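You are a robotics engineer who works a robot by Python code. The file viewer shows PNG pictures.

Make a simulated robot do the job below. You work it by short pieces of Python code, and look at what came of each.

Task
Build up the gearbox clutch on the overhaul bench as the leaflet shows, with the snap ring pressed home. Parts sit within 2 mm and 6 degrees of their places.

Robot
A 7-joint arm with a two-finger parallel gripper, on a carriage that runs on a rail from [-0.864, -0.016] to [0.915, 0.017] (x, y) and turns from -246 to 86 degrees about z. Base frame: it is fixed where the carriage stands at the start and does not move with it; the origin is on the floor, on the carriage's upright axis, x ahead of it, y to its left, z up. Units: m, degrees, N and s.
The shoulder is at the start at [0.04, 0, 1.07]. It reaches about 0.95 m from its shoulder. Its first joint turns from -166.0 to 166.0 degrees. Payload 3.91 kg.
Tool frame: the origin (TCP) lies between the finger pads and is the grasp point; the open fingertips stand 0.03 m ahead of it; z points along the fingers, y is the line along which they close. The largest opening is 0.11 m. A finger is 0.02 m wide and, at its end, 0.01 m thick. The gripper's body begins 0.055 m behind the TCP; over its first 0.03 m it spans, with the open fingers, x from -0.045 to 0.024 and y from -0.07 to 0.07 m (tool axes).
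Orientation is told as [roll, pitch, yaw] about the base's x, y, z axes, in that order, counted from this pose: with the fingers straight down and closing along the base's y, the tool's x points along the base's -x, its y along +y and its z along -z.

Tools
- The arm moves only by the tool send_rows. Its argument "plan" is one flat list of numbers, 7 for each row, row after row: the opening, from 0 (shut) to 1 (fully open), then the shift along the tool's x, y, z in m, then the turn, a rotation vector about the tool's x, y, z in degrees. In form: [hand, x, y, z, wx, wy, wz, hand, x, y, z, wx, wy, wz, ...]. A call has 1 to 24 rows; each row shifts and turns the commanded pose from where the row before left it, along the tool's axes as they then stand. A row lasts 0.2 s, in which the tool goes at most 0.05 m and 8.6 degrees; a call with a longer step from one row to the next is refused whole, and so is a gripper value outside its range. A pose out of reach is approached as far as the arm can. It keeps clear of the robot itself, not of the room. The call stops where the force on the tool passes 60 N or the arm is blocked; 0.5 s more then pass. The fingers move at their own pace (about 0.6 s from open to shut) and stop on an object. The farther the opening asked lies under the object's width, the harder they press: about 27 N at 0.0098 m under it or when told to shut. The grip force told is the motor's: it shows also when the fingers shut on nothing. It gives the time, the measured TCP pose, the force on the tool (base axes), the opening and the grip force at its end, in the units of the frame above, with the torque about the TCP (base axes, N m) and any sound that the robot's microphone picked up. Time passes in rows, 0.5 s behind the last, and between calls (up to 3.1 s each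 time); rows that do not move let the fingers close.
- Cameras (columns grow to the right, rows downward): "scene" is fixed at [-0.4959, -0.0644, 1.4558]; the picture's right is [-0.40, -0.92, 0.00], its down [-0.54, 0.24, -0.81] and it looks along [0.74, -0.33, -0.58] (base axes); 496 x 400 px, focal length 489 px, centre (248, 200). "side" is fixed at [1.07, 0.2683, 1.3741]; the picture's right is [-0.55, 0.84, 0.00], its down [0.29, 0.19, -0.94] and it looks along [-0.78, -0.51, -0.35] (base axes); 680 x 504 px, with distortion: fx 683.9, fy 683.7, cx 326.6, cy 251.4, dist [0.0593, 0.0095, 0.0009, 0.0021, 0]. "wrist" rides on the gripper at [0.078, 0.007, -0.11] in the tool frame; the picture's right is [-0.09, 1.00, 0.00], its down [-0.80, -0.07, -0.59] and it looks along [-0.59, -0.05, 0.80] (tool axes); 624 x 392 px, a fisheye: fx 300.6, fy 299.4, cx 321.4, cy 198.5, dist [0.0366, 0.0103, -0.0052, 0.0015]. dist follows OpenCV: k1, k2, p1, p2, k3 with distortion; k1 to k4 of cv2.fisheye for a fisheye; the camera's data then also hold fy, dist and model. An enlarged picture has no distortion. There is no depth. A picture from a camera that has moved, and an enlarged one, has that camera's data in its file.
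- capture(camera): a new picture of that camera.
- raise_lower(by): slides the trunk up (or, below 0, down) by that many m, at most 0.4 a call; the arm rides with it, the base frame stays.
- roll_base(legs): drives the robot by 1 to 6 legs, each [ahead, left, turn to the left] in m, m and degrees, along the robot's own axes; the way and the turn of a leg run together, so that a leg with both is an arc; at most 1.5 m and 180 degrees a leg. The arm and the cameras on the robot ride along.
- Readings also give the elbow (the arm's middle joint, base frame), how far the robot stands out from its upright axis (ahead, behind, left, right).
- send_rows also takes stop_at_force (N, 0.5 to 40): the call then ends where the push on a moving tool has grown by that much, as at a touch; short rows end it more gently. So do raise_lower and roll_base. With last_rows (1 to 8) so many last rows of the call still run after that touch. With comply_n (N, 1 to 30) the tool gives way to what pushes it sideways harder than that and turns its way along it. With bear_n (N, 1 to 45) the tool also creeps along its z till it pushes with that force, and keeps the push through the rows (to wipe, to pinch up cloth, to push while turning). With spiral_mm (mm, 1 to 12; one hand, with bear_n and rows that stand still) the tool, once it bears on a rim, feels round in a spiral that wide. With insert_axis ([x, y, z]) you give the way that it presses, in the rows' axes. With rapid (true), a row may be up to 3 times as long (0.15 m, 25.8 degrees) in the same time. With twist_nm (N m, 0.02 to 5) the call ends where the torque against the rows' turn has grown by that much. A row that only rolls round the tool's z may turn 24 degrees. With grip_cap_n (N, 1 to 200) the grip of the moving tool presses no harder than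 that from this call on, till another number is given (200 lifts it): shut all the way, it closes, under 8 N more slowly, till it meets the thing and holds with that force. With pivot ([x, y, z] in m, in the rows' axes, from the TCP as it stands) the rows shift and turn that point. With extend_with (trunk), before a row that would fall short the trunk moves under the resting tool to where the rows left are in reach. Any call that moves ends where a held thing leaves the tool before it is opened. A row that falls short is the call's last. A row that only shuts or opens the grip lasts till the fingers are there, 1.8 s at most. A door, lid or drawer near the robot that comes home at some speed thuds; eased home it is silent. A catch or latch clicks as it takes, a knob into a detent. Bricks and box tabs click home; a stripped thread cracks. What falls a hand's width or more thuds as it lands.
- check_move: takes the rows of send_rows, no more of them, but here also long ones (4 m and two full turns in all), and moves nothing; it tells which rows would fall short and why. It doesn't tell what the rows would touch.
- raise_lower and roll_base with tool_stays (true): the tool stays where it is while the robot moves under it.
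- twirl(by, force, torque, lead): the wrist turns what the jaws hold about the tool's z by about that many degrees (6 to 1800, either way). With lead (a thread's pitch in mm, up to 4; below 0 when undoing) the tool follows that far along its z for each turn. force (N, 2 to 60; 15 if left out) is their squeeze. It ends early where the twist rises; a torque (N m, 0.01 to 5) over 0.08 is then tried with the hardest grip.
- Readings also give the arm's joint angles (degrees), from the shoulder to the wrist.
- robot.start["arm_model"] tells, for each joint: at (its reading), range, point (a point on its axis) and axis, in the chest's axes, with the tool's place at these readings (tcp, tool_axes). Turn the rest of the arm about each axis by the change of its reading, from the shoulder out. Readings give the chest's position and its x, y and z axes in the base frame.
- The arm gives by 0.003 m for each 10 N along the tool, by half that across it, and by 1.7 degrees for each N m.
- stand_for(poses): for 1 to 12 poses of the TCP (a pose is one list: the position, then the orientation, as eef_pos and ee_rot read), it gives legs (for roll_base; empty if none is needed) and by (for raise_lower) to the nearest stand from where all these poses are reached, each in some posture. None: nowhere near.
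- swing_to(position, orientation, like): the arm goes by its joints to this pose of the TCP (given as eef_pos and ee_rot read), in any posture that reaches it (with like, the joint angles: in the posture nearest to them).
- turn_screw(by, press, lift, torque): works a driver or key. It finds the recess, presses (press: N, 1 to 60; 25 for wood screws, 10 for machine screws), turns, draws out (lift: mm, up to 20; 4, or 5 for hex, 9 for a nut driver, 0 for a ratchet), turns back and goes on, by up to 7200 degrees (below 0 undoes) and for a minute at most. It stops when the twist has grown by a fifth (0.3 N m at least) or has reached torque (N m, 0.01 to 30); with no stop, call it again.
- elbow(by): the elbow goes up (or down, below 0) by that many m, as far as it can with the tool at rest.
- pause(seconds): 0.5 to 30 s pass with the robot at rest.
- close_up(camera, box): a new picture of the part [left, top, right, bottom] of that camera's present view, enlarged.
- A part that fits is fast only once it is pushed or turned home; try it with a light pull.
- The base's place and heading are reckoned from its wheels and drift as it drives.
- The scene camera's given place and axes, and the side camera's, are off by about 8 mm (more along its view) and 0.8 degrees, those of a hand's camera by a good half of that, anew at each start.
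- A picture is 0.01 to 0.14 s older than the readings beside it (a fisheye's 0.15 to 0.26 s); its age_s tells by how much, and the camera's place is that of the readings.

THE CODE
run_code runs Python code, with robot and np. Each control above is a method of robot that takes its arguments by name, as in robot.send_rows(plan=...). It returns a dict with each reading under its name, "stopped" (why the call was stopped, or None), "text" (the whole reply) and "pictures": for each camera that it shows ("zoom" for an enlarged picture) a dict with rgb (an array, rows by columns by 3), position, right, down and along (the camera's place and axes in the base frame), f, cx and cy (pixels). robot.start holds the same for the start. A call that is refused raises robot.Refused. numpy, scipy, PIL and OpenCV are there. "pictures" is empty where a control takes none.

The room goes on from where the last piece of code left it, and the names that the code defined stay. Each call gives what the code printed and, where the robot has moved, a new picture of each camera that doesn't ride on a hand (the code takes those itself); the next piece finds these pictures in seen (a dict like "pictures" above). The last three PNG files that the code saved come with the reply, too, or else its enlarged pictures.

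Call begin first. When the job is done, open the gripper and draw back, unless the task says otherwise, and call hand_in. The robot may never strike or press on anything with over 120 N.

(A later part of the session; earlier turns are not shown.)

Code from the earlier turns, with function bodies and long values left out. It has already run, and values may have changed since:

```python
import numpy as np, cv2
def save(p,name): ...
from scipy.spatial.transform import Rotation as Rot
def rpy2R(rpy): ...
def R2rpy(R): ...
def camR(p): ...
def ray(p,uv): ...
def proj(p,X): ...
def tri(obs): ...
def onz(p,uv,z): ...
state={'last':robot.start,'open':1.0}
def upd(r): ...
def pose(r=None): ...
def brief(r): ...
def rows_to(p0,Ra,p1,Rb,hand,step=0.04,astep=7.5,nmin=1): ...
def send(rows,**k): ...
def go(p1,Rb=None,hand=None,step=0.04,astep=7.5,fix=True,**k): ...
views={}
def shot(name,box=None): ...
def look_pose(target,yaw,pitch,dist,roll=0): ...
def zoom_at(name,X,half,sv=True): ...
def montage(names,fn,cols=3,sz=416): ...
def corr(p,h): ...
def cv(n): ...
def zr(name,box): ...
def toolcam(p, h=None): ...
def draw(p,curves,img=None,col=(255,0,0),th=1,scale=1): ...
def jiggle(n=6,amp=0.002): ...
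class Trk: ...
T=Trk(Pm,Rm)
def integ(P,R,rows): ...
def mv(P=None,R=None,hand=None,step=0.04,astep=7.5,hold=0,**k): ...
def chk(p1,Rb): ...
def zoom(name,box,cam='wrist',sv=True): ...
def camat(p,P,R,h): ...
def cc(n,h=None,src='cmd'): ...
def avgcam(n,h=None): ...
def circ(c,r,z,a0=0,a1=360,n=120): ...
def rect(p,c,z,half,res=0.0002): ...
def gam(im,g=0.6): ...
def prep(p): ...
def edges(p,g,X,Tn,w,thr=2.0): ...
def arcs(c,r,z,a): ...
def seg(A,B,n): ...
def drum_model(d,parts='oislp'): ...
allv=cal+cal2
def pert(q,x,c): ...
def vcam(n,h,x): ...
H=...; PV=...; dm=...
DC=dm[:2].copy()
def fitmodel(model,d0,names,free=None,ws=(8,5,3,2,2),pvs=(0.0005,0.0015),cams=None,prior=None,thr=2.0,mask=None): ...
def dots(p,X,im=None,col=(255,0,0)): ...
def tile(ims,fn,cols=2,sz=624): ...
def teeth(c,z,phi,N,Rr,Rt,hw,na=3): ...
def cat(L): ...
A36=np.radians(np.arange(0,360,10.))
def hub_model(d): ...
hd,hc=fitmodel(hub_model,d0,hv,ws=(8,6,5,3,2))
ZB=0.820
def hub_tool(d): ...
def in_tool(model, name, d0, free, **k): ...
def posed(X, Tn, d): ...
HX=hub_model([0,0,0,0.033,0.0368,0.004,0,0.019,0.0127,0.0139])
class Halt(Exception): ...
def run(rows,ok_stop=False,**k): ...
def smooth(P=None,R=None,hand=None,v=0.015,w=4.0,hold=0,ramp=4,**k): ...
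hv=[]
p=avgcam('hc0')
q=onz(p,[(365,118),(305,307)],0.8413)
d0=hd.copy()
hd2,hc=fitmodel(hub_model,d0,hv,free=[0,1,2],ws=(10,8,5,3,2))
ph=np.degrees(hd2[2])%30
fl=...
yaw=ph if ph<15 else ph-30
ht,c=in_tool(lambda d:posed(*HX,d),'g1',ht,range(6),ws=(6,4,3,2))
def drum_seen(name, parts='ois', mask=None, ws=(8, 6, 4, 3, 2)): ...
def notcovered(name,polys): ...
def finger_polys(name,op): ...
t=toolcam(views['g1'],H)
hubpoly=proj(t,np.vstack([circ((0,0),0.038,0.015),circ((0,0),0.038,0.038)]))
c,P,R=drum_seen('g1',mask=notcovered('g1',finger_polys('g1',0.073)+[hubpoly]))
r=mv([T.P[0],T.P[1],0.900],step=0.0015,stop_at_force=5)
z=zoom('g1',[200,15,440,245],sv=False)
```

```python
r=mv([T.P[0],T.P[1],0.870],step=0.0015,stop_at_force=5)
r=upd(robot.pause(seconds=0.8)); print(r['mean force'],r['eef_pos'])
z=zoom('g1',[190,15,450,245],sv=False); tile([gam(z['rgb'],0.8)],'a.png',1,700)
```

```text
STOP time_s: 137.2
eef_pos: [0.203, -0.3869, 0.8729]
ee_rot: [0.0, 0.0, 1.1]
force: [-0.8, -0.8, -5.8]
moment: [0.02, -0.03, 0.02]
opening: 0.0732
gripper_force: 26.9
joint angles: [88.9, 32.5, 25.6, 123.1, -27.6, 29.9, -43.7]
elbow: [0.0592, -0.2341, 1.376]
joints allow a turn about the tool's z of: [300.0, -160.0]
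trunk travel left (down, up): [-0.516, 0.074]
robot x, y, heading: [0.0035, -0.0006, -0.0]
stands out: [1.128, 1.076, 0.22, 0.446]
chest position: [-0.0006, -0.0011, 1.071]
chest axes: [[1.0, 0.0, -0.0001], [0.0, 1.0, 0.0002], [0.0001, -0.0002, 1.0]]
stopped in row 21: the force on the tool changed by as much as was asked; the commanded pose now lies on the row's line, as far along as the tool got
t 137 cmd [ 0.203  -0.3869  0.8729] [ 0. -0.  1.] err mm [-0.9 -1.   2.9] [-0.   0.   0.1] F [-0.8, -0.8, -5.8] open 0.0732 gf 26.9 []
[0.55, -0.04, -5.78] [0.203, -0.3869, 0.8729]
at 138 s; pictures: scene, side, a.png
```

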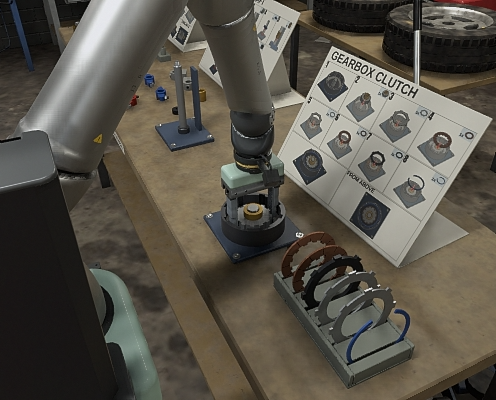

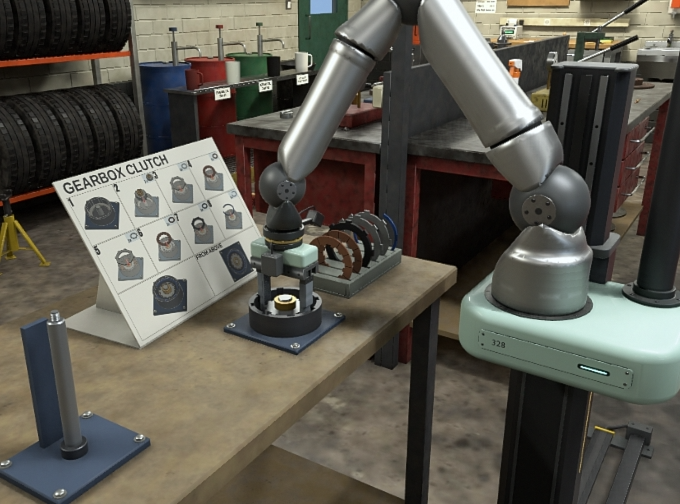

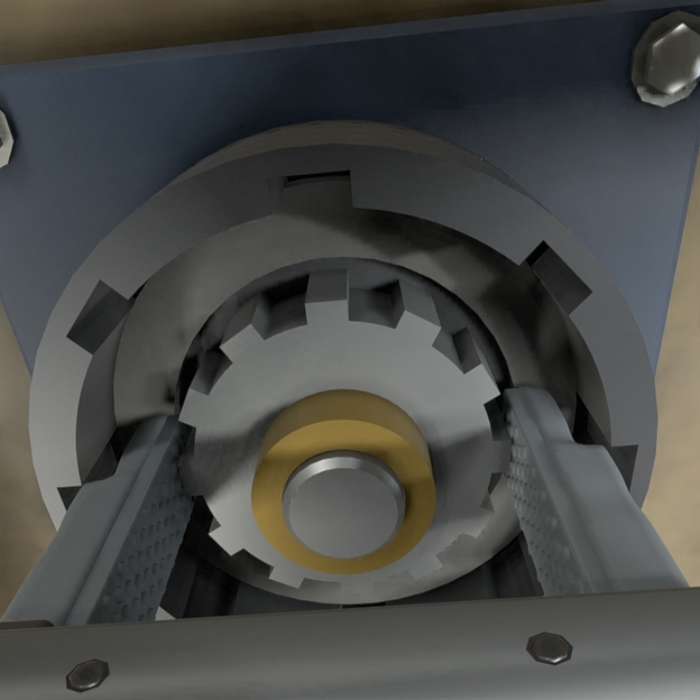

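```python
def _fit(s):
    c=s.P.copy(); A=[];b=[]
    for Pc,Rc,Pm,Rm,wp,wr in s.log:
        W=wp if np.ndim(wp)==2 else np.eye(3)*wp
        d=Pc-c; Sx=np.array([[0,d[2],-d[1]],[-d[2],0,d[0]],[d[1],-d[0],0]])
        A.append(W@np.c_[np.eye(3),Sx]/0.001); b.append(W@(Pm-Pc)/0.001)
        A.append(np.c_[np.zeros((3,3)),np.eye(3)]/0.004*wr); b.append(Rot.from_matrix(Rm@Rc.T).as_rotvec()/0.004*wr)
    x=np.linalg.lstsq(np.vstack(A),np.concatenate(b),rcond=None)[0]; E=Rot.from_rotvec(x[3:]).as_matrix()
    for l in s.log+s.hooks: l[0]=c+E@(l[0]-c)+x[:3]; l[1]=E@l[1]
    s.P=c+x[:3]; s.R=E@s.R
Trk.fit=_fit
def _run(rows,learn=True,quiet=False,**k):
    r=None
    for i in range(0,len(rows),24):
        ch=rows[i:i+24]; P0=T.P.copy(); r=upd(robot.send_rows(plan=[float(x) for row in ch for x in row],**k))
        T.P,T.R=integ(T.P,T.R,ch); state['open']=ch[-1][0]
        Pm,Rm=pose(r); e=Pm-T.P; er=np.degrees(Rot.from_matrix(Rm@T.R.T).as_rotvec())
        if r['stopped'] or 'short' in r['text'] or 'bear_n' in k or 'comply_n' in k:
            print('STOP',r['stopped'],[l for l in r['text'].split('\n')[14:] if not l.startswith('chest') and not l.startswith('stands')])
            if "row's line" in r['text'] and np.linalg.norm(er)<1.0 and np.linalg.norm(T.P-P0)>1e-4:
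                u=(T.P-P0)/np.linalg.norm(T.P-P0); T.P=T.P+u*(u@e); T.hooks=[]
                T.log=[[T.P.copy(),T.R.copy(),T.P.copy(),T.R.copy(),3*(np.eye(3)-np.outer(u,u)),3.0]]; T.add(r)
            else: T.resync(r,rot=np.linalg.norm(er)>1.0 or 'measured one' in r['text'])
            break
        if learn:
            if np.linalg.norm(e)>0.006 or np.linalg.norm(er)>1.5: print('MISMATCH',e,er); T.resync(r,rot=True)
            else: T.add(r)
    if not quiet: print('t %.0f'%r['time_s'],'cmd',T.P,R2rpy(T.R).round(1),'err mm',(e*1000).round(1),er.round(1),'F',r.get('mean force',r['force']),'open',r['opening'],'gf',r['gripper_force'],[l for l in r['text'].split('\n') if 'heard' in l])
    return r
T.P[:2]=[0.2037,-0.3862]; T.log=[[T.P.copy(),T.R.copy(),T.P.copy(),T.R.copy(),np.diag([2,2,1.]),3.0]]
mv(hand=0.078/0.11,hold=3)
mv(T.P+[0,0,0.05],step=0.006); mv([DC[0],DC[1],1.02],hand=1.0)
RK=np.array([-0.07,-0.41,0.885]); rv=[]
mv([0.1,-0.39,1.06],[0,15,-90])
for i,(tg,yaw,pitch,dist,roll) in enumerate([(RK,-90,20,0.26,0),(RK,-90,15,0.28,35),(RK,-90,15,0.28,-35),(RK,-90,-20,0.3,0)]):
    P,R=look_pose(tg,yaw,pitch,dist,roll); c=chk(P,R)
    if 'every row is in reach' not in c: print(i,c); continue
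    r=mv(P,R,hold=2)
    zoom_at('rk%d'%i,tg,125,sv=False); rv.append('rk%d'%i)
tile([gam(views[n]['rgb'],0.8) for n in rv],'a.png',2)
```

```text
t 139 cmd [ 0.2036 -0.3863  0.8729] [ 0.  -0.   1.1] err mm [-0.7 -0.7 -0.1] [-0.   0.   0.1] F [-0.14, -0.06, -1.13] open 0.0784 gf 0.1 []
t 141 cmd [ 0.2035 -0.3863  0.9225] [-0.  -0.   1.1] err mm [-0.2  0.1 -0.9] [-0.  0.  0.] F [0.7, 0.2, 0.8] open 0.0784 gf 0.0 []
t 142 cmd [ 0.2031 -0.3864  1.0204] [-0.   0.   1.1] err mm [2.2 1.4 1.4] [0. 0. 0.] F [0.0, 0.5, 0.1] open 0.1101 gf 0.1 []
t 145 cmd [ 0.0999 -0.39    1.06  ] [  0.  15. -90.] err mm [-0.2 -0.   0.2] [ 0.1 -0.2  0.1] F [-0.2, 0.1, -0.3] open 0.1101 gf 0.0 []
t 147 cmd [-0.0693 -0.4479  1.0146] [  0.  20. -90.] err mm [-0.6  0.5 -1. ] [0.1 0.1 0. ] F [-0.8, -0.13, -0.1] open 0.1101 gf 0.0 []
t 148 cmd [-0.1571 -0.428   1.0115] [ 35.  15. -90.] err mm [-0.5 -0.5  0.5] [-0.1 -0.1  0.2] F [0.11, 0.08, 0.48] open 0.1101 gf 0.1 []
t 151 cmd [ 0.0194 -0.4277  1.0099] [-35.  15. -90.] err mm [ 0.  -2.2 -0.2] [-0.2  0.1  0. ] F [-0.18, 0.12, 0.02] open 0.1101 gf 0.1 []
t 153 cmd [-0.0681 -0.3302  1.0398] [ -0. -20. -90.] err mm [-1.6  0.4  0.6] [-0.2  0.2  0.1] F [0.55, -0.11, 0.28] open 0.1101 gf 0.1 []
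at 153 s; pictures: scene, side, a.png
```

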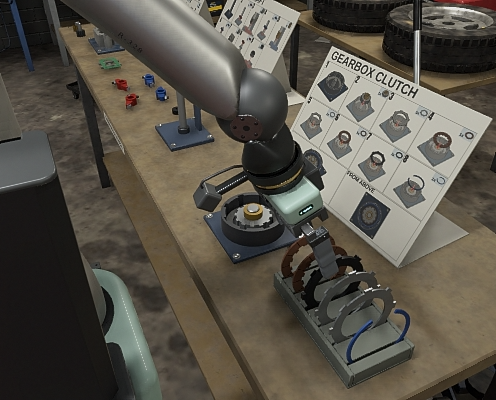

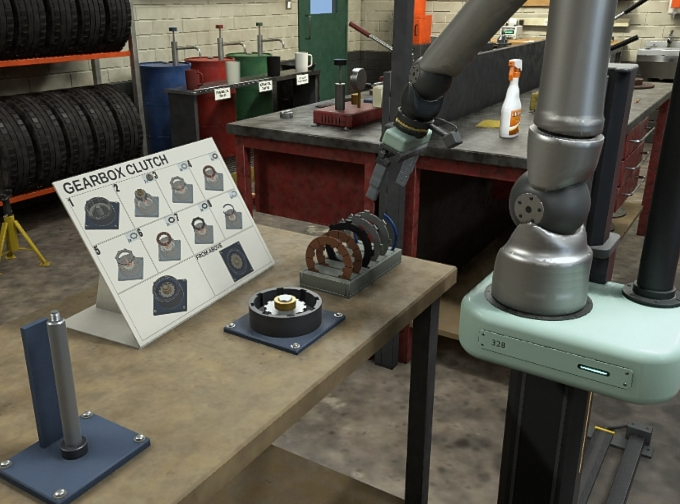

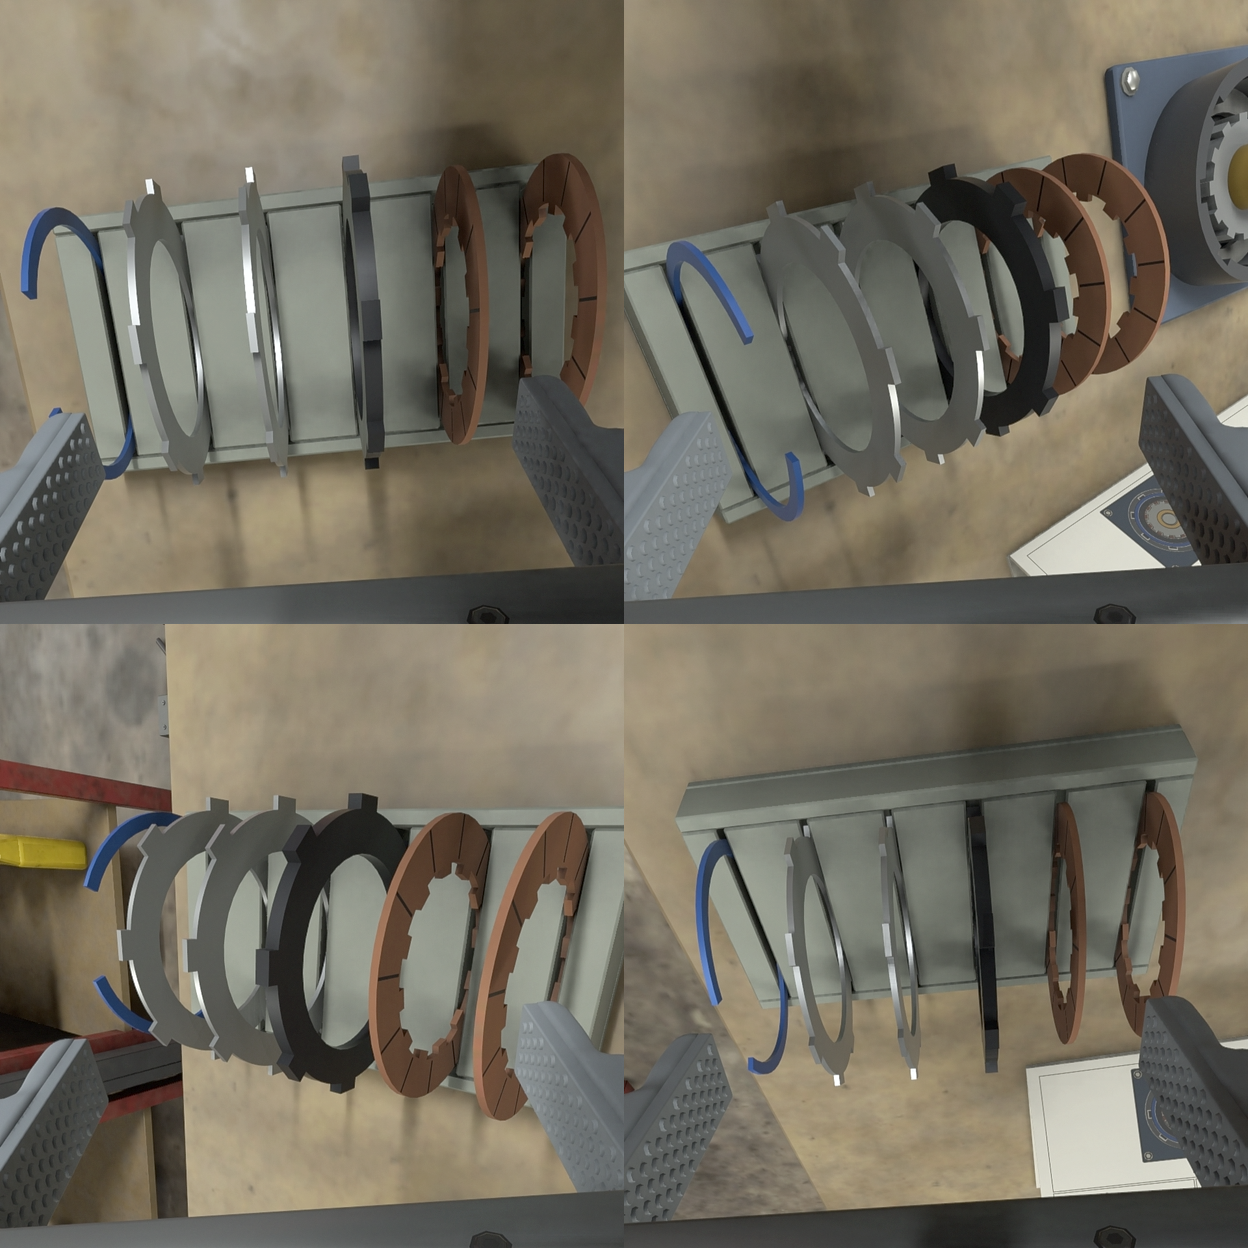

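```python
C={n:avgcam(n) for n in rv}
def t4(*uv): return tri([(C['rk%d'%i],u) for i,u in enumerate(uv) if u is not None])
print('SA',t4((253,332),(359,332),(190,331),(262,312)))
print('SB',t4((139,344),(269,366),(121,321),(165,326)))
print('BK',t4((372,320),(438,303),(262,344),(363,307)))
print('SA side lug',t4((250,172),(240,186),(284,177),(265,209)))
print('SB side lug',t4((150,184),(152,207),(218,179),(175,220)))
print('BK side lug',t4((351,162),(316,171),(362,176),(355,199)))
print('BK far lug',t4((372,463),(373,430),(339,464),(368,440)))
print('ring e1',t4((30,295),(124,340),(91,263),(92,377)))
print('ring e2',t4(None,(169,455),(100,356),(129,435)))
print('F2 groove',t4((483,315),(483,284),(381,352),(455,325)))
print('F1 groove',t4((598,299),(540,268),(488,370),(555,312)))
print('rack corners',t4((54,216),None,None,(53,206)),t4((539,165),(424,156),None,(571,150)), t4((125,474),(101,515),None,(135,377)))
```

```text
SA (array([-0.0865, -0.4053,  0.924 ]), [0.0066, 0.0144, 0.0137, 0.0274])
SB (array([-0.127 , -0.4064,  0.9251]), [0.0064, 0.0138, 0.0137, 0.0267])
BK (array([-0.0461, -0.4048,  0.9261]), [0.0065, 0.0132, 0.0144, 0.027])
SA side lug (array([-0.0853, -0.3529,  0.8846]), [0.0014, 0.0008, 0.0011, 0.0026])
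SB side lug (array([-0.1231, -0.354 ,  0.8845]), [0.0029, 0.0008, 0.0007, 0.0037])
BK side lug (array([-0.0479, -0.3526,  0.8839]), [0.0002, 0.0007, 0.001, 0.001])
BK far lug (array([-0.0459, -0.4687,  0.8958]), [0.0014, 0.0075, 0.0049, 0.0104])
ring e1 (array([-0.1617, -0.3931,  0.9271]), [0.0007, 0.0004, 0.0008, 0.0007])
ring e2 (array([-0.1596, -0.4326,  0.9264]), [0.0008, 0.001, 0.001])
F2 groove (array([-0.0065, -0.4081,  0.9182]), [0.0046, 0.0085, 0.0069, 0.0143])
F1 groove (array([ 0.0333, -0.4076,  0.9171]), [0.0031, 0.0092, 0.0083, 0.0153])
rack corners (array([-0.1754, -0.3563,  0.8609]), [0.0001, 0.0001]) (array([ 0.0368, -0.3531,  0.8589]), [0.0056, 0.0013, 0.0062]) (array([-0.1757, -0.4722,  0.8413]), [0.0054, 0.0032, 0.0047])
at 153 s; pictures: none, as the robot has not moved
```

```python
print('SA',t4((253,332),(359,332),(190,331)))
print('SB',t4((139,344),(269,366),(121,321)))
print('BK',t4((372,320),(438,303),(262,344)))
print('F2 groove',t4((483,315),(483,284),(381,352)))
print('F1 groove',t4((598,299),(540,268),(488,370)))
def lugplate(Ro,Rl,hw,Ri): return cat(teeth((0,0),0,0,8,Ro,Rl,hw,5)+[arcs((0,0),Ri,0,A36)])
def fricplate(Ro,Rr,Rt,hw): return cat(teeth((0,0),0,0,12,Rr,Rt,hw,2)+[arcs((0,0),Ro,0,np.radians(np.arange(0,360,7.5)))])
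def ringm(Ro,Ri,gap=45):
    a=np.radians(np.linspace(gap/2+3,360-gap/2-3,40)); L=[arcs((0,0),Ro,0,a),arcs((0,0),Ri,0,a)]
    for s in (1,-1):
        u=np.array([np.cos(np.radians(gap/2)),s*np.sin(np.radians(gap/2)),0]); L.append(seg(u*Ri,u*Ro,4))
    return cat(L)
# upright in the rack: model x -> up, model z -> base x
UP=np.array([[0,0,1.],[0,-1,0],[1,0,0]])
def upright(X,Tn,d,off=0):
    M=Rot.from_rotvec(d[3:6]).as_matrix()@UP; return (X+[0,0,off])@M.T+d[:3],Tn@M.T
ims=[]
for n in rv[1:3]:
    im=gam(views[n]['rgb'],0.7).copy(); im=cv2.resize(im,None,fx=1,fy=1)
    sg=1 if n=='rk1' else -1
    for x,t in ((-0.0855,0.003),(-0.1235,0.003),(-0.047,0.006)):
        X,_=upright(*lugplate(0.054,0.059,0.0055,0.039),np.r_[x,-0.4118,0.884,0,0,0.017],sg*t/2); im=dots(C[n],X[X[:,2]>0.865],im)
    for x in (-0.0085,0.029):
        X,_=upright(*fricplate(0.052,0.038,0.034,0.004),np.r_[x,-0.4108,0.877,np.radians(15),0,0.017],sg*0.002); im=dots(C[n],X[X[:,2]>0.865],im,(0,255,0))
    X,_=upright(*ringm(0.055,0.05),np.r_[-0.1605,-0.4128,0.88,0,0,0.017],sg*0.0015); im=dots(C[n],X[X[:,2]>0.865],im,(255,255,0))
    ims.append(im)
tile(ims,'a.png',2,800)
```

```text
SA (array([-0.0846, -0.4116,  0.9419]), [0.0008, 0.0006, 0.0003])
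SB (array([-0.1228, -0.4123,  0.9427]), [0.0007, 0.0004, 0.0004])
BK (array([-0.0469, -0.4109,  0.9437]), [0.0008, 0.0008, 0.0002])
F2 groove (array([-0.008 , -0.4111,  0.9292]), [0.0019, 0.0007, 0.0016])
F1 groove (array([ 0.0293, -0.4109,  0.9292]), [0.0001, 0.0014, 0.0014])
at 153 s; pictures: a.png
```

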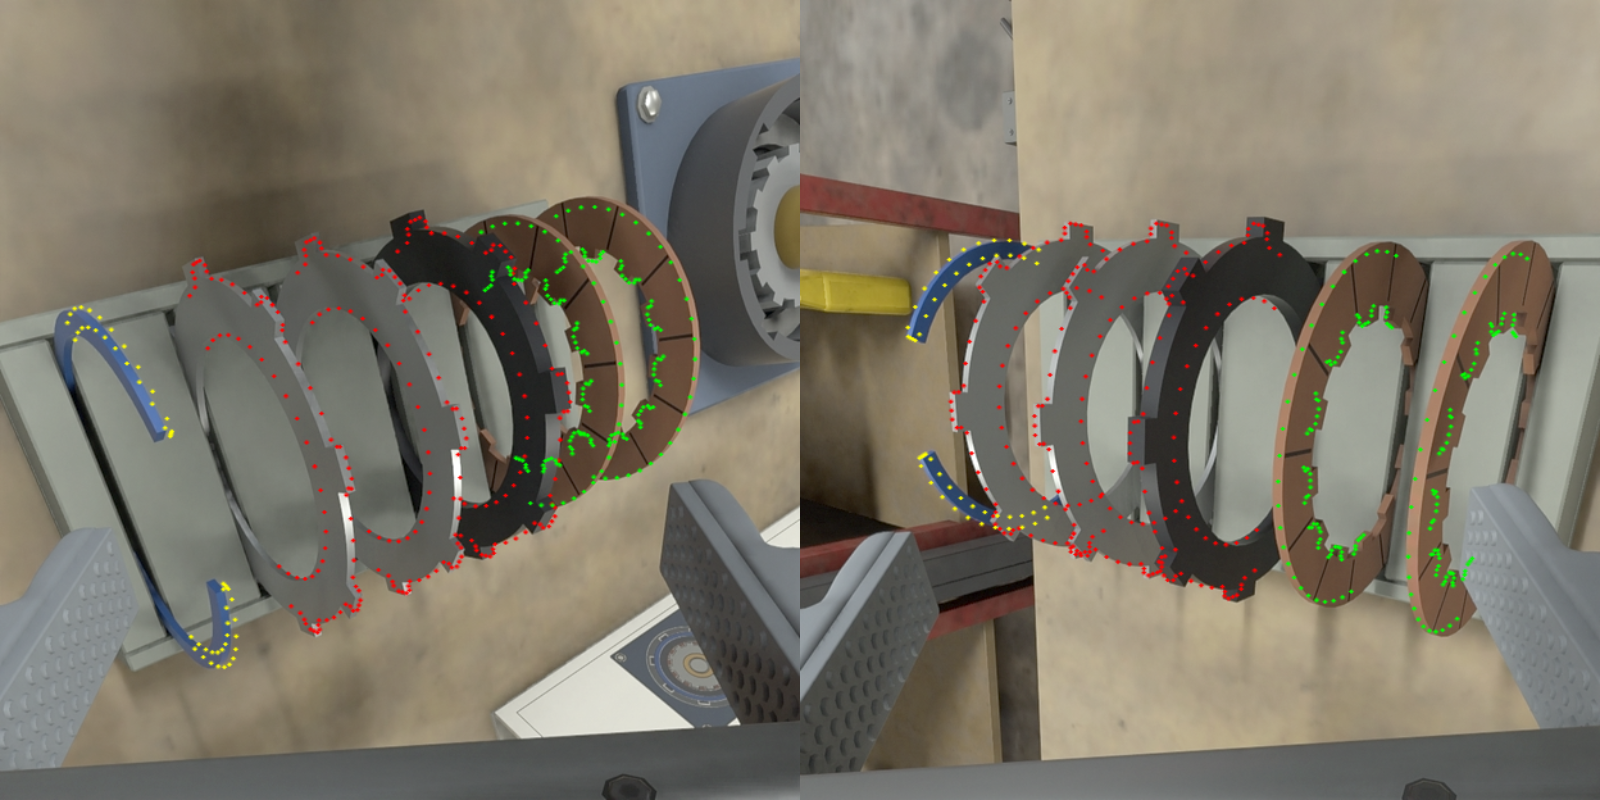

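```python
def chkpath(wps):
    P,R=T.P.copy(),T.R.copy(); rows=[]
    for p1,rb in wps:
        rb=rpy2R(rb) if np.shape(rb)==(3,) else rb
        rows+=rows_to(P,R,np.array(p1,float),rb,state['open'],step=0.15,astep=25); P,R=np.array(p1,float),rb
    print(len(rows),robot.check_move(plan=[float(x) for row in rows for x in row])['text'])
chkpath([([-0.085,-0.412,1.0],[0,0,-89]),([-0.085,-0.412,0.953],[0,0,-89]),([-0.085,-0.412,1.09],[0,0,-89]),([0.42,-0.33,1.09],[0,0,1]),([0.42,-0.207,0.95],[-90,0,1]),([0.42,-0.207,0.822],[-90,0,1]),([0.42,-0.16,0.822],[-90,0,1])])
mv([-0.085,-0.412,1.02],[0,0,-89],hand=0.2,hold=2)
mv([-0.085,-0.4118,0.985],step=0.015,hold=2)
z=zoom('g0',[220,20,420,220],sv=False); c=avgcam('g0')
X,_=upright(*lugplate(0.054,0.059,0.0055,0.039),np.r_[-0.085,-0.4118,0.884,0,0,0.017],0)
tile([dots(c,X[X[:,2]>0.865])],'a.png',1,800)
```

```text
13 every row is in reach
t 154 cmd [-0.0851 -0.4118  1.0199] [ -0.  -0. -89.] err mm [-1.   2.7 -0.7] [0.1 0.2 0.2] F [-0.57, -0.29, 0.58] open 0.0223 gf 0.1 []
t 155 cmd [-0.0849 -0.4117  0.9851] [ -0.  -0. -89.] err mm [0.9 1.7 0.6] [-0.3  0.2  0.3] F [0.02, -0.41, 0.28] open 0.0223 gf 0.1 []
at 155 s; pictures: scene, side, a.png
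```

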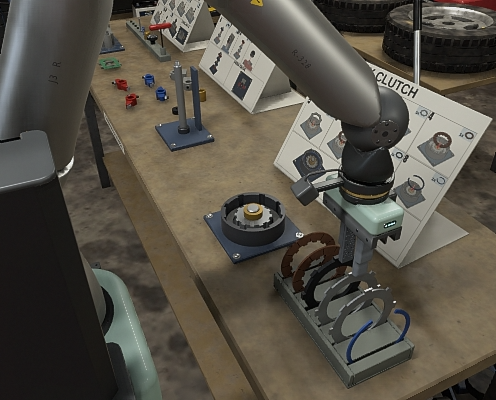

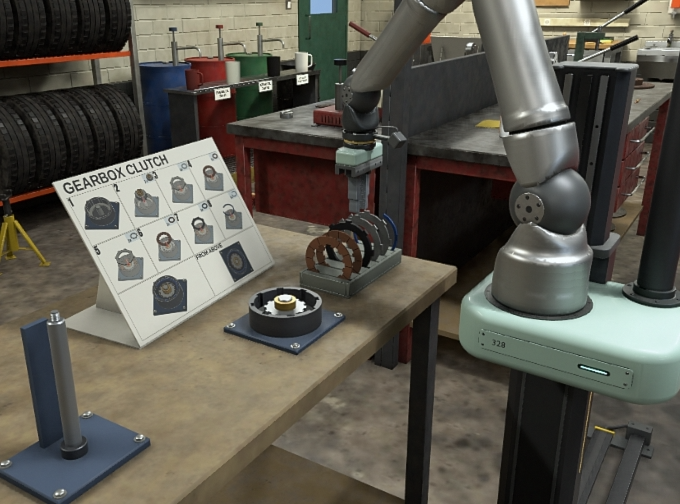

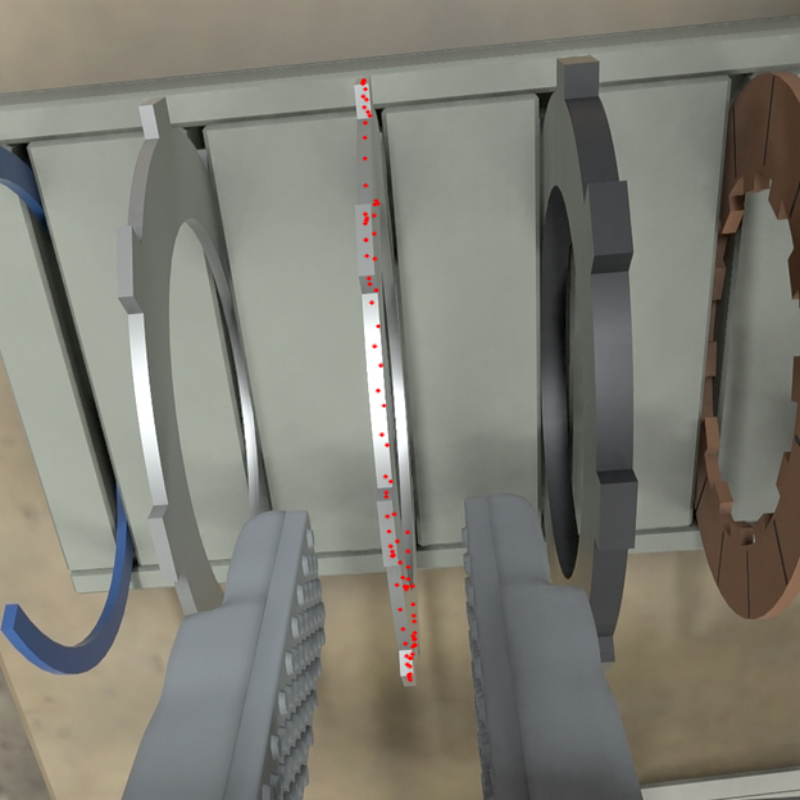

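```python
r=mv([-0.085,-0.4118,0.952],step=0.005,stop_at_force=5); assert not r['stopped']
mv(hand=0.0,hold=3)
smooth(T.P+[0,0,0.02],v=0.004,hold=2)
smooth([T.P[0],T.P[1],1.09],v=0.012,hold=2)
p=shot('w1')
```

```text
t 157 cmd [-0.0849 -0.4118  0.9521] [ -0.  -0. -89.] err mm [1.2 0.  0.9] [-0.3  0.2  0.3] F [0.5, -0.9, -0.6] open 0.0223 gf 0.0 []
t 158 cmd [-0.0848 -0.4119  0.9522] [ -0.  -0. -89.] err mm [1.1 0.  0.7] [-0.3  0.2  0.3] F [-0.07, 0.14, -0.05] open 0.0021 gf 27.2 []
t 160 cmd [-0.0848 -0.4119  0.9722] [ -0.   -0.1 -89. ] err mm [ 0.5 -0.   0.7] [-0.3  0.2  0.3] F [0.2, -0.06, -0.79] open 0.0021 gf 26.8 []
t 164 cmd [-0.0848 -0.4118  1.0901] [ -0.   -0.1 -89. ] err mm [-0.3  1.   0.6] [-0.2  0.2  0.3] F [0.05, -0.59, -0.78] open 0.002 gf 27.1 []
at 164 s; pictures: scene, side, w1.png
```

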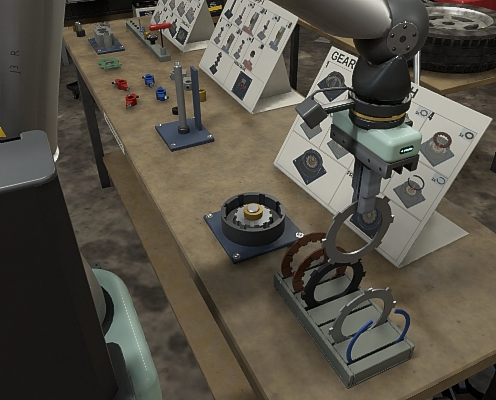

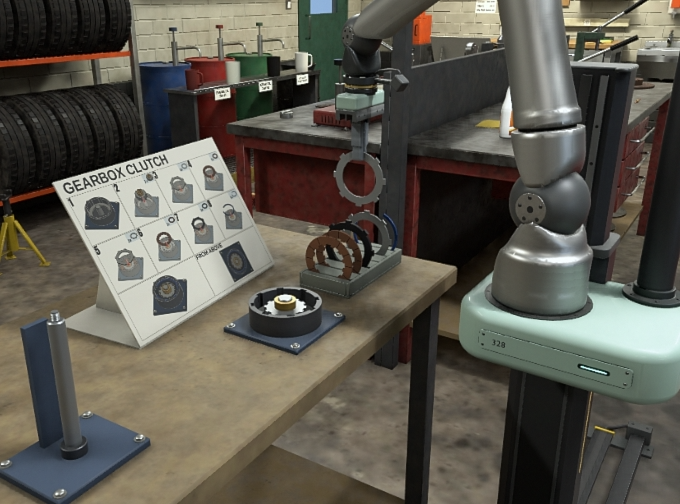

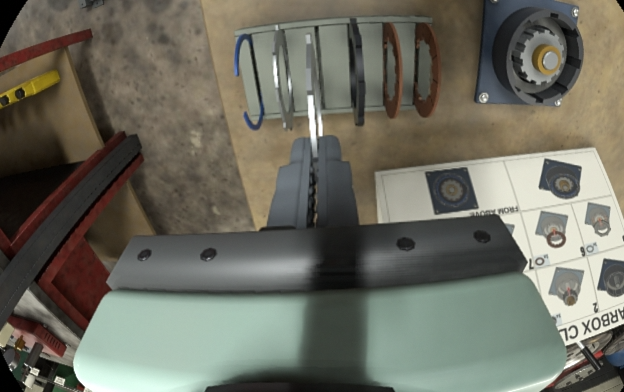

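```python
smooth([0.15,-0.39,1.08],[0,0,-45],v=0.018,w=4)
smooth([0.42,-0.36,1.01],[0,0,1],v=0.018,w=4)
r=smooth([0.42,-0.225,0.93],[-90,0,1],v=0.015,w=4,hold=2); print(r['text'])
p=shot('w1')
```

```text
t 168 cmd [ 0.15   -0.3901  1.08  ] [  0.   0. -45.] err mm [-0.2 -0.7  0.1] [ 0.3 -0.1 -0. ] F [0.2, 0.4, -0.8] open 0.002 gf 27.4 []
t 172 cmd [ 0.42   -0.3598  1.0101] [-0. -0.  1.] err mm [-0.6  1.2  0.8] [ 0.  -0.1  0.1] F [0.5, 0.3, -1.4] open 0.002 gf 26.8 []
t 179 cmd [ 0.42   -0.2251  0.9299] [-90.   0.   1.] err mm [ 0.9 -0.9 -1.4] [ 0.2 -0.2  0.3] F [0.16, 0.02, -1.22] open 0.0021 gf 27.0 []
time_s: 178.7
eef_pos: [0.4209, -0.2259, 0.9286]
ee_rot: [-89.8, -0.2, 1.3]
force: [-0.5, 0.0, -0.5]
mean force: [0.16, 0.02, -1.22]
moment: [0.08, 0.0, 0.0]
opening: 0.0021
gripper_force: 27.0
joint angles: [1.2, 50.1, -2.2, 126.3, -93.8, 87.9, 86.7]
elbow: [0.3544, -0.0097, 1.2883]
joints allow a turn about the tool's z of: [80.0, -250.0]
trunk travel left (down, up): [-0.516, 0.074]
robot x, y, heading: [0.0035, -0.0006, -0.0]
stands out: [1.128, 1.076, 0.22, 0.257]
chest position: [0.0003, -0.0009, 1.0736]
chest axes: [[1.0, 0.0, 0.0], [0.0, 1.0, 0.0], [0.0, 0.0, 1.0]]
at 179 s; pictures: scene, side, w1.png
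```

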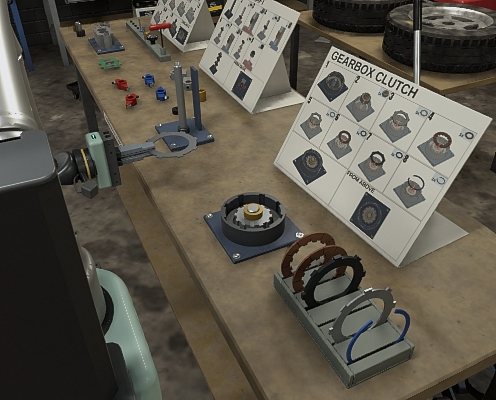

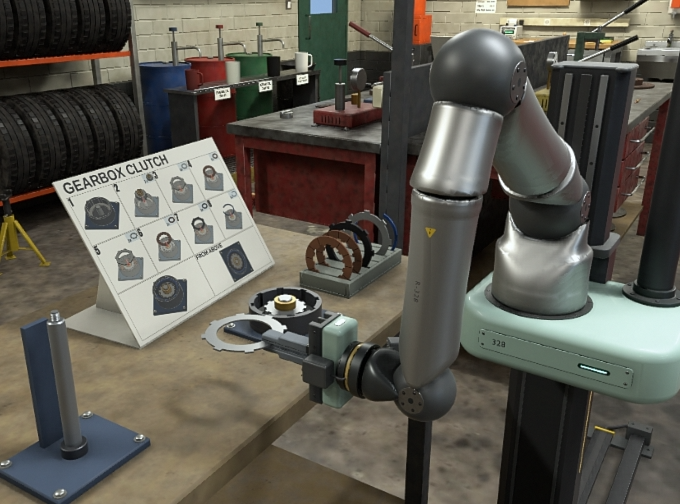

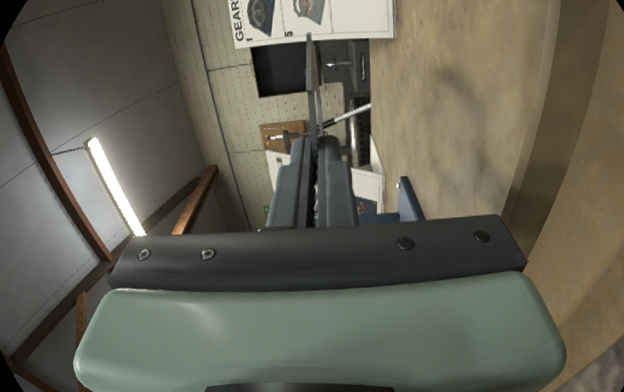

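```python
smooth([0.42,-0.205,0.845],v=0.012,hold=2)
p=shot('w1'); z=zoom('g0',[250,20,450,230],sv=False); c=avgcam('g0')
xs=np.linspace(0.35,0.5,16); E=np.c_[xs,-0.2433+0.015*(xs-0.2),np.full(16,ZB)]
im=dots(c,E); im=dots(c,E+[0,0.005,0],im,(0,255,0)); tile([im],'a.png',1,700)
```

```text
t 181 cmd [ 0.42   -0.205   0.8451] [-90.  -0.   1.] err mm [ 0.5 -0.7  0.9] [-0.1 -0.   0.2] F [0.02, 0.14, -0.94] open 0.0021 gf 26.9 []
at 181 s; pictures: scene, side, w1.png, a.png
```

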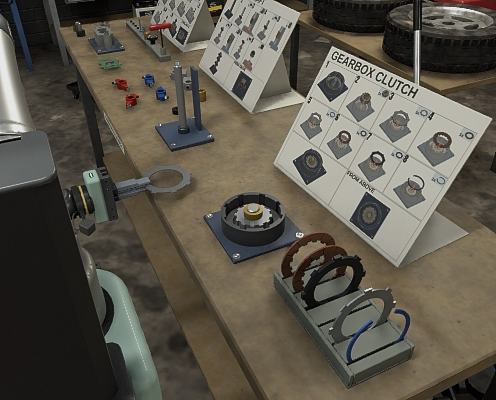

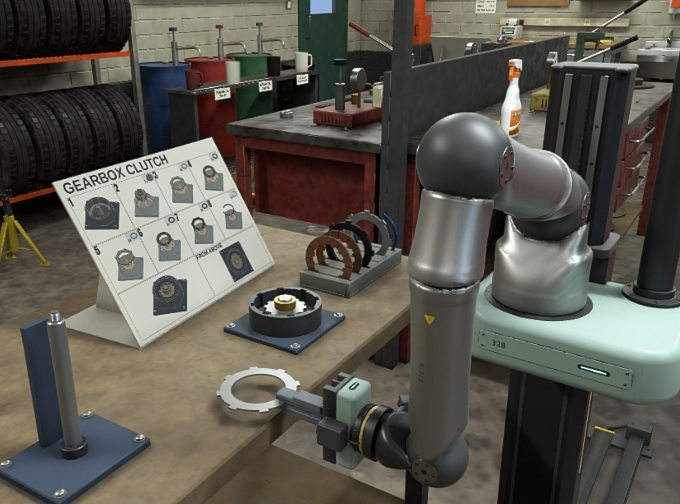

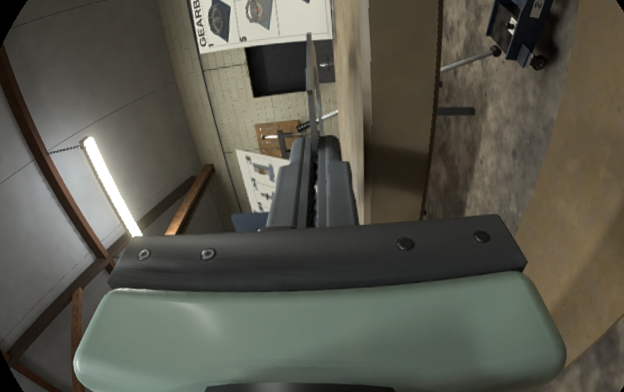

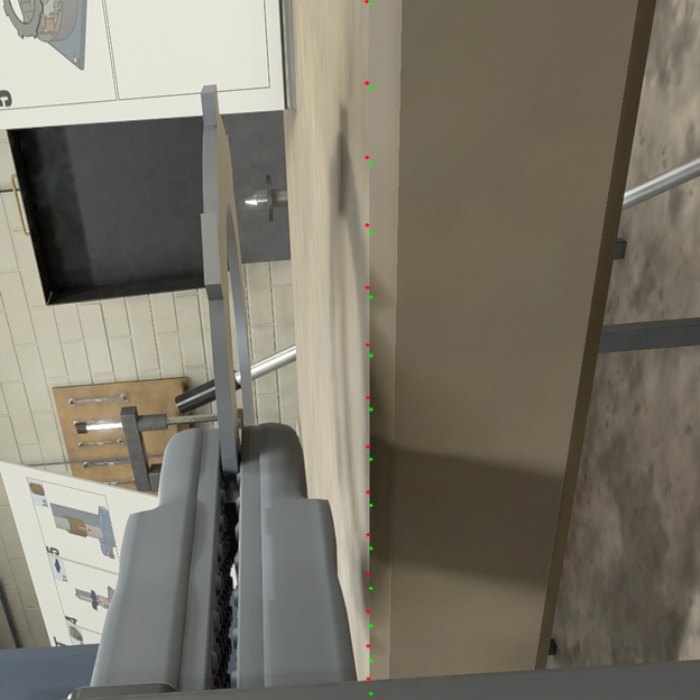

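```python
mv([0.42,-0.203,0.836],step=0.005,hold=1)
r=mv([0.42,-0.203,0.819],step=0.001,stop_at_force=2.5); print(r['eef_pos'])
z=zoom('g0',[250,20,450,230],sv=False); tile([gam(z['rgb'],0.7)],'a.png',1,600)
```

```text
t 182 cmd [ 0.42   -0.2031  0.836 ] [-90.  -0.   1.] err mm [ 0.7 -0.9 -0.4] [-0.1  0.   0.2] F [0.2, 0.8, -1.1] open 0.0021 gf 26.9 []
STOP stopped in row 7: the force on the tool changed by as much as was asked; the commanded pose now lies on the row's line, as far along as the tool got ["stopped in row 7: the force on the tool changed by as much as was asked; the commanded pose now lies on the row's line, as far along as the tool got"]
t 184 cmd [ 0.42   -0.2031  0.8303] [-90.  -0.   1.] err mm [-0.1 -0.1 11.3] [-0.3 -0.   0.4] F [-0.2, -0.5, 0.8] open 0.0019 gf 27.1 []
[0.4199, -0.2031, 0.8303]
at 184 s; pictures: scene, side, a.png
```

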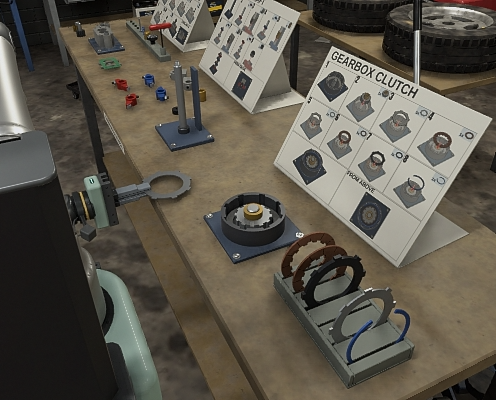

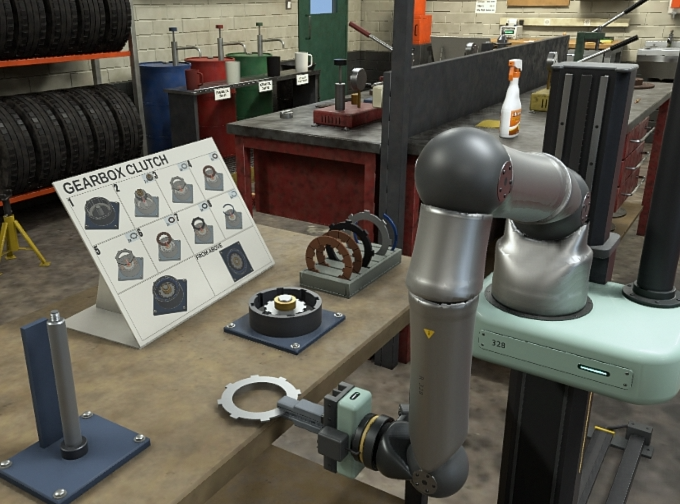

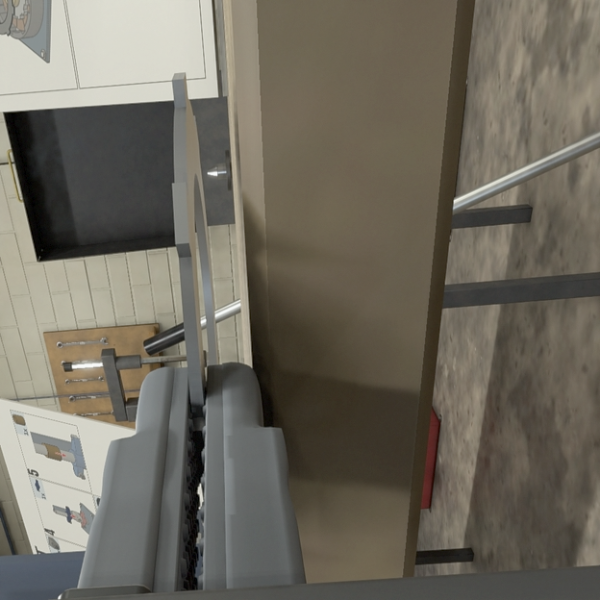

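```python
mv(T.P+[0,0,0.002],hold=0); mv(T.P+[0,0.004,0],step=0.002,hold=1)
r=mv([T.P[0],T.P[1],0.819],step=0.001,stop_at_force=2.5); print(r['eef_pos'])
z=zoom('g0',[250,20,450,230],sv=False); tile([gam(z['rgb'],0.7)],'a.png',1,600)
```

```text
t 184 cmd [ 0.42   -0.2032  0.8325] [-90.    0.    1.1] err mm [-0.1 -1.6  0.3] [0.  0.1 0.3] F [0.1, -0.5, -0.5] open 0.0019 gf 27.0 []
t 185 cmd [ 0.4199 -0.1992  0.8329] [-90.    0.    1.1] err mm [-1.4 -0.1  1.4] [-0.1  0.1  0.2] F [0.0, 0.3, -0.5] open 0.0019 gf 27.0 []
STOP stopped in row 14: the force on the tool changed by as much as was asked; the commanded pose now lies on the row's line, as far along as the tool got ["stopped in row 14: the force on the tool changed by as much as was asked; the commanded pose now lies on the row's line, as far along as the tool got"]
t 189 cmd [ 0.4198 -0.1992  0.8212] [-90.1   0.    1.1] err mm [-0.5 -0.2  2.2] [-0.2 -0.1  0.1] F [-0.8, 0.1, 0.7] open 0.0019 gf 27.4 []
[0.4194, -0.1994, 0.8212]
at 189 s; pictures: scene, side, a.png
```

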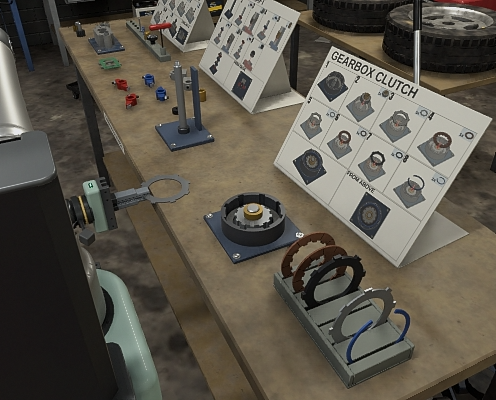

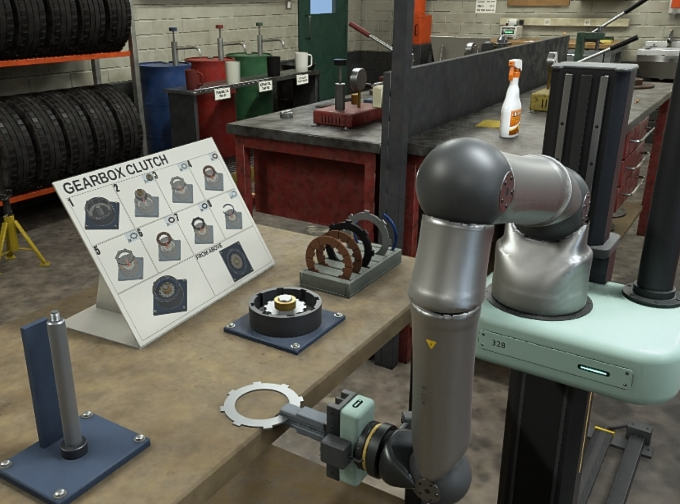

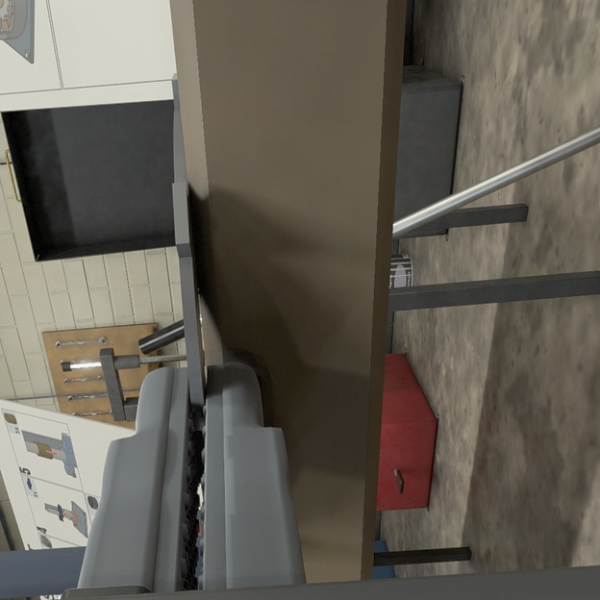

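```python
def leave_edge():
    mv(hand=0.2,hold=2); mv(T.P+[0,0.035,0],step=0.008); mv([0.42,-0.175,0.93],step=0.03)
    mv([0.42,-0.26,0.97],[0,0,1],step=0.03,astep=7)
def view_flat(tag,c,specs=((0,20,0.22),(0,-5,0.24))):
    ns=[]
    for i,(yaw,pitch,dist) in enumerate(specs):
        P,R=look_pose(c,yaw,pitch,dist); mv(P,R,hand=1.0,hold=2); zoom_at(tag+str(i),c,100,sv=False); ns.append(tag+str(i))
    return ns
leave_edge()
PC=np.array([0.421,-0.267,0.823])
ns=view_flat('s',PC)
def flat(X,Tn,d):
    M=Rot.from_euler('z',d[3]).as_matrix(); return X@M.T+d[:3],Tn@M.T
sd,cs=fitmodel(lambda d:flat(*lugplate(*d[4:8]),d),[*PC,np.radians(1),0.054,0.059,0.0055,0.039],ns,free=[0,1,3,4,5,6,7],ws=(10,8,5,3,2)); print(sd,np.degrees(sd[3]))
tile([dots(c,flat(*lugplate(*sd[4:8]),sd)[0]) for c in cs],'a.png',2)
```

```text
t 190 cmd [ 0.4198 -0.1992  0.8212] [-90.1  -0.    1.1] err mm [-0.4 -0.2  0. ] [-0.1 -0.1  0.1] F [0.23, 0.07, -0.06] open 0.0224 gf 0.1 []
t 191 cmd [ 0.4198 -0.1643  0.8214] [-90.1  -0.    1.1] err mm [-0.4 -1.1  0.5] [-0.   0.   0.2] F [0.0, -0.7, 1.0] open 0.0224 gf 0.0 []
t 193 cmd [ 0.4197 -0.1752  0.9305] [-90.1  -0.    1.1] err mm [-2.8 -1.6  1.9] [0.1 0.  0.2] F [1.2, -0.7, -0.4] open 0.0224 gf 0.1 []
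t 196 cmd [ 0.42   -0.2602  0.9694] [ 0. -0.  1.] err mm [-0.1 -1.2 -2.6] [ 0.2 -0.2  0.3] F [-0.9, 0.2, 0.1] open 0.0224 gf 0.1 []
t 197 cmd [ 0.4587 -0.2675  0.9128] [-0. 20. -0.] err mm [ 1.  -2.  -0.6] [-0.4  0.   0. ] F [0.4, -0.55, 0.11] open 0.1099 gf 0.0 []
t 198 cmd [ 0.4088 -0.2668  0.9385] [-0. -5. -0.] err mm [-0.4 -0.2  0.2] [-0.2  0.  -0.1] F [-0.19, 0.24, -0.13] open 0.1099 gf 0.1 []
rms 0.19 ok [127, 126] of 132
[ 0.4208 -0.2671  0.823   0.0183  0.0543  0.0592  0.006   0.0388] 1.0459919807390616
at 198 s; pictures: scene, side, a.png
```

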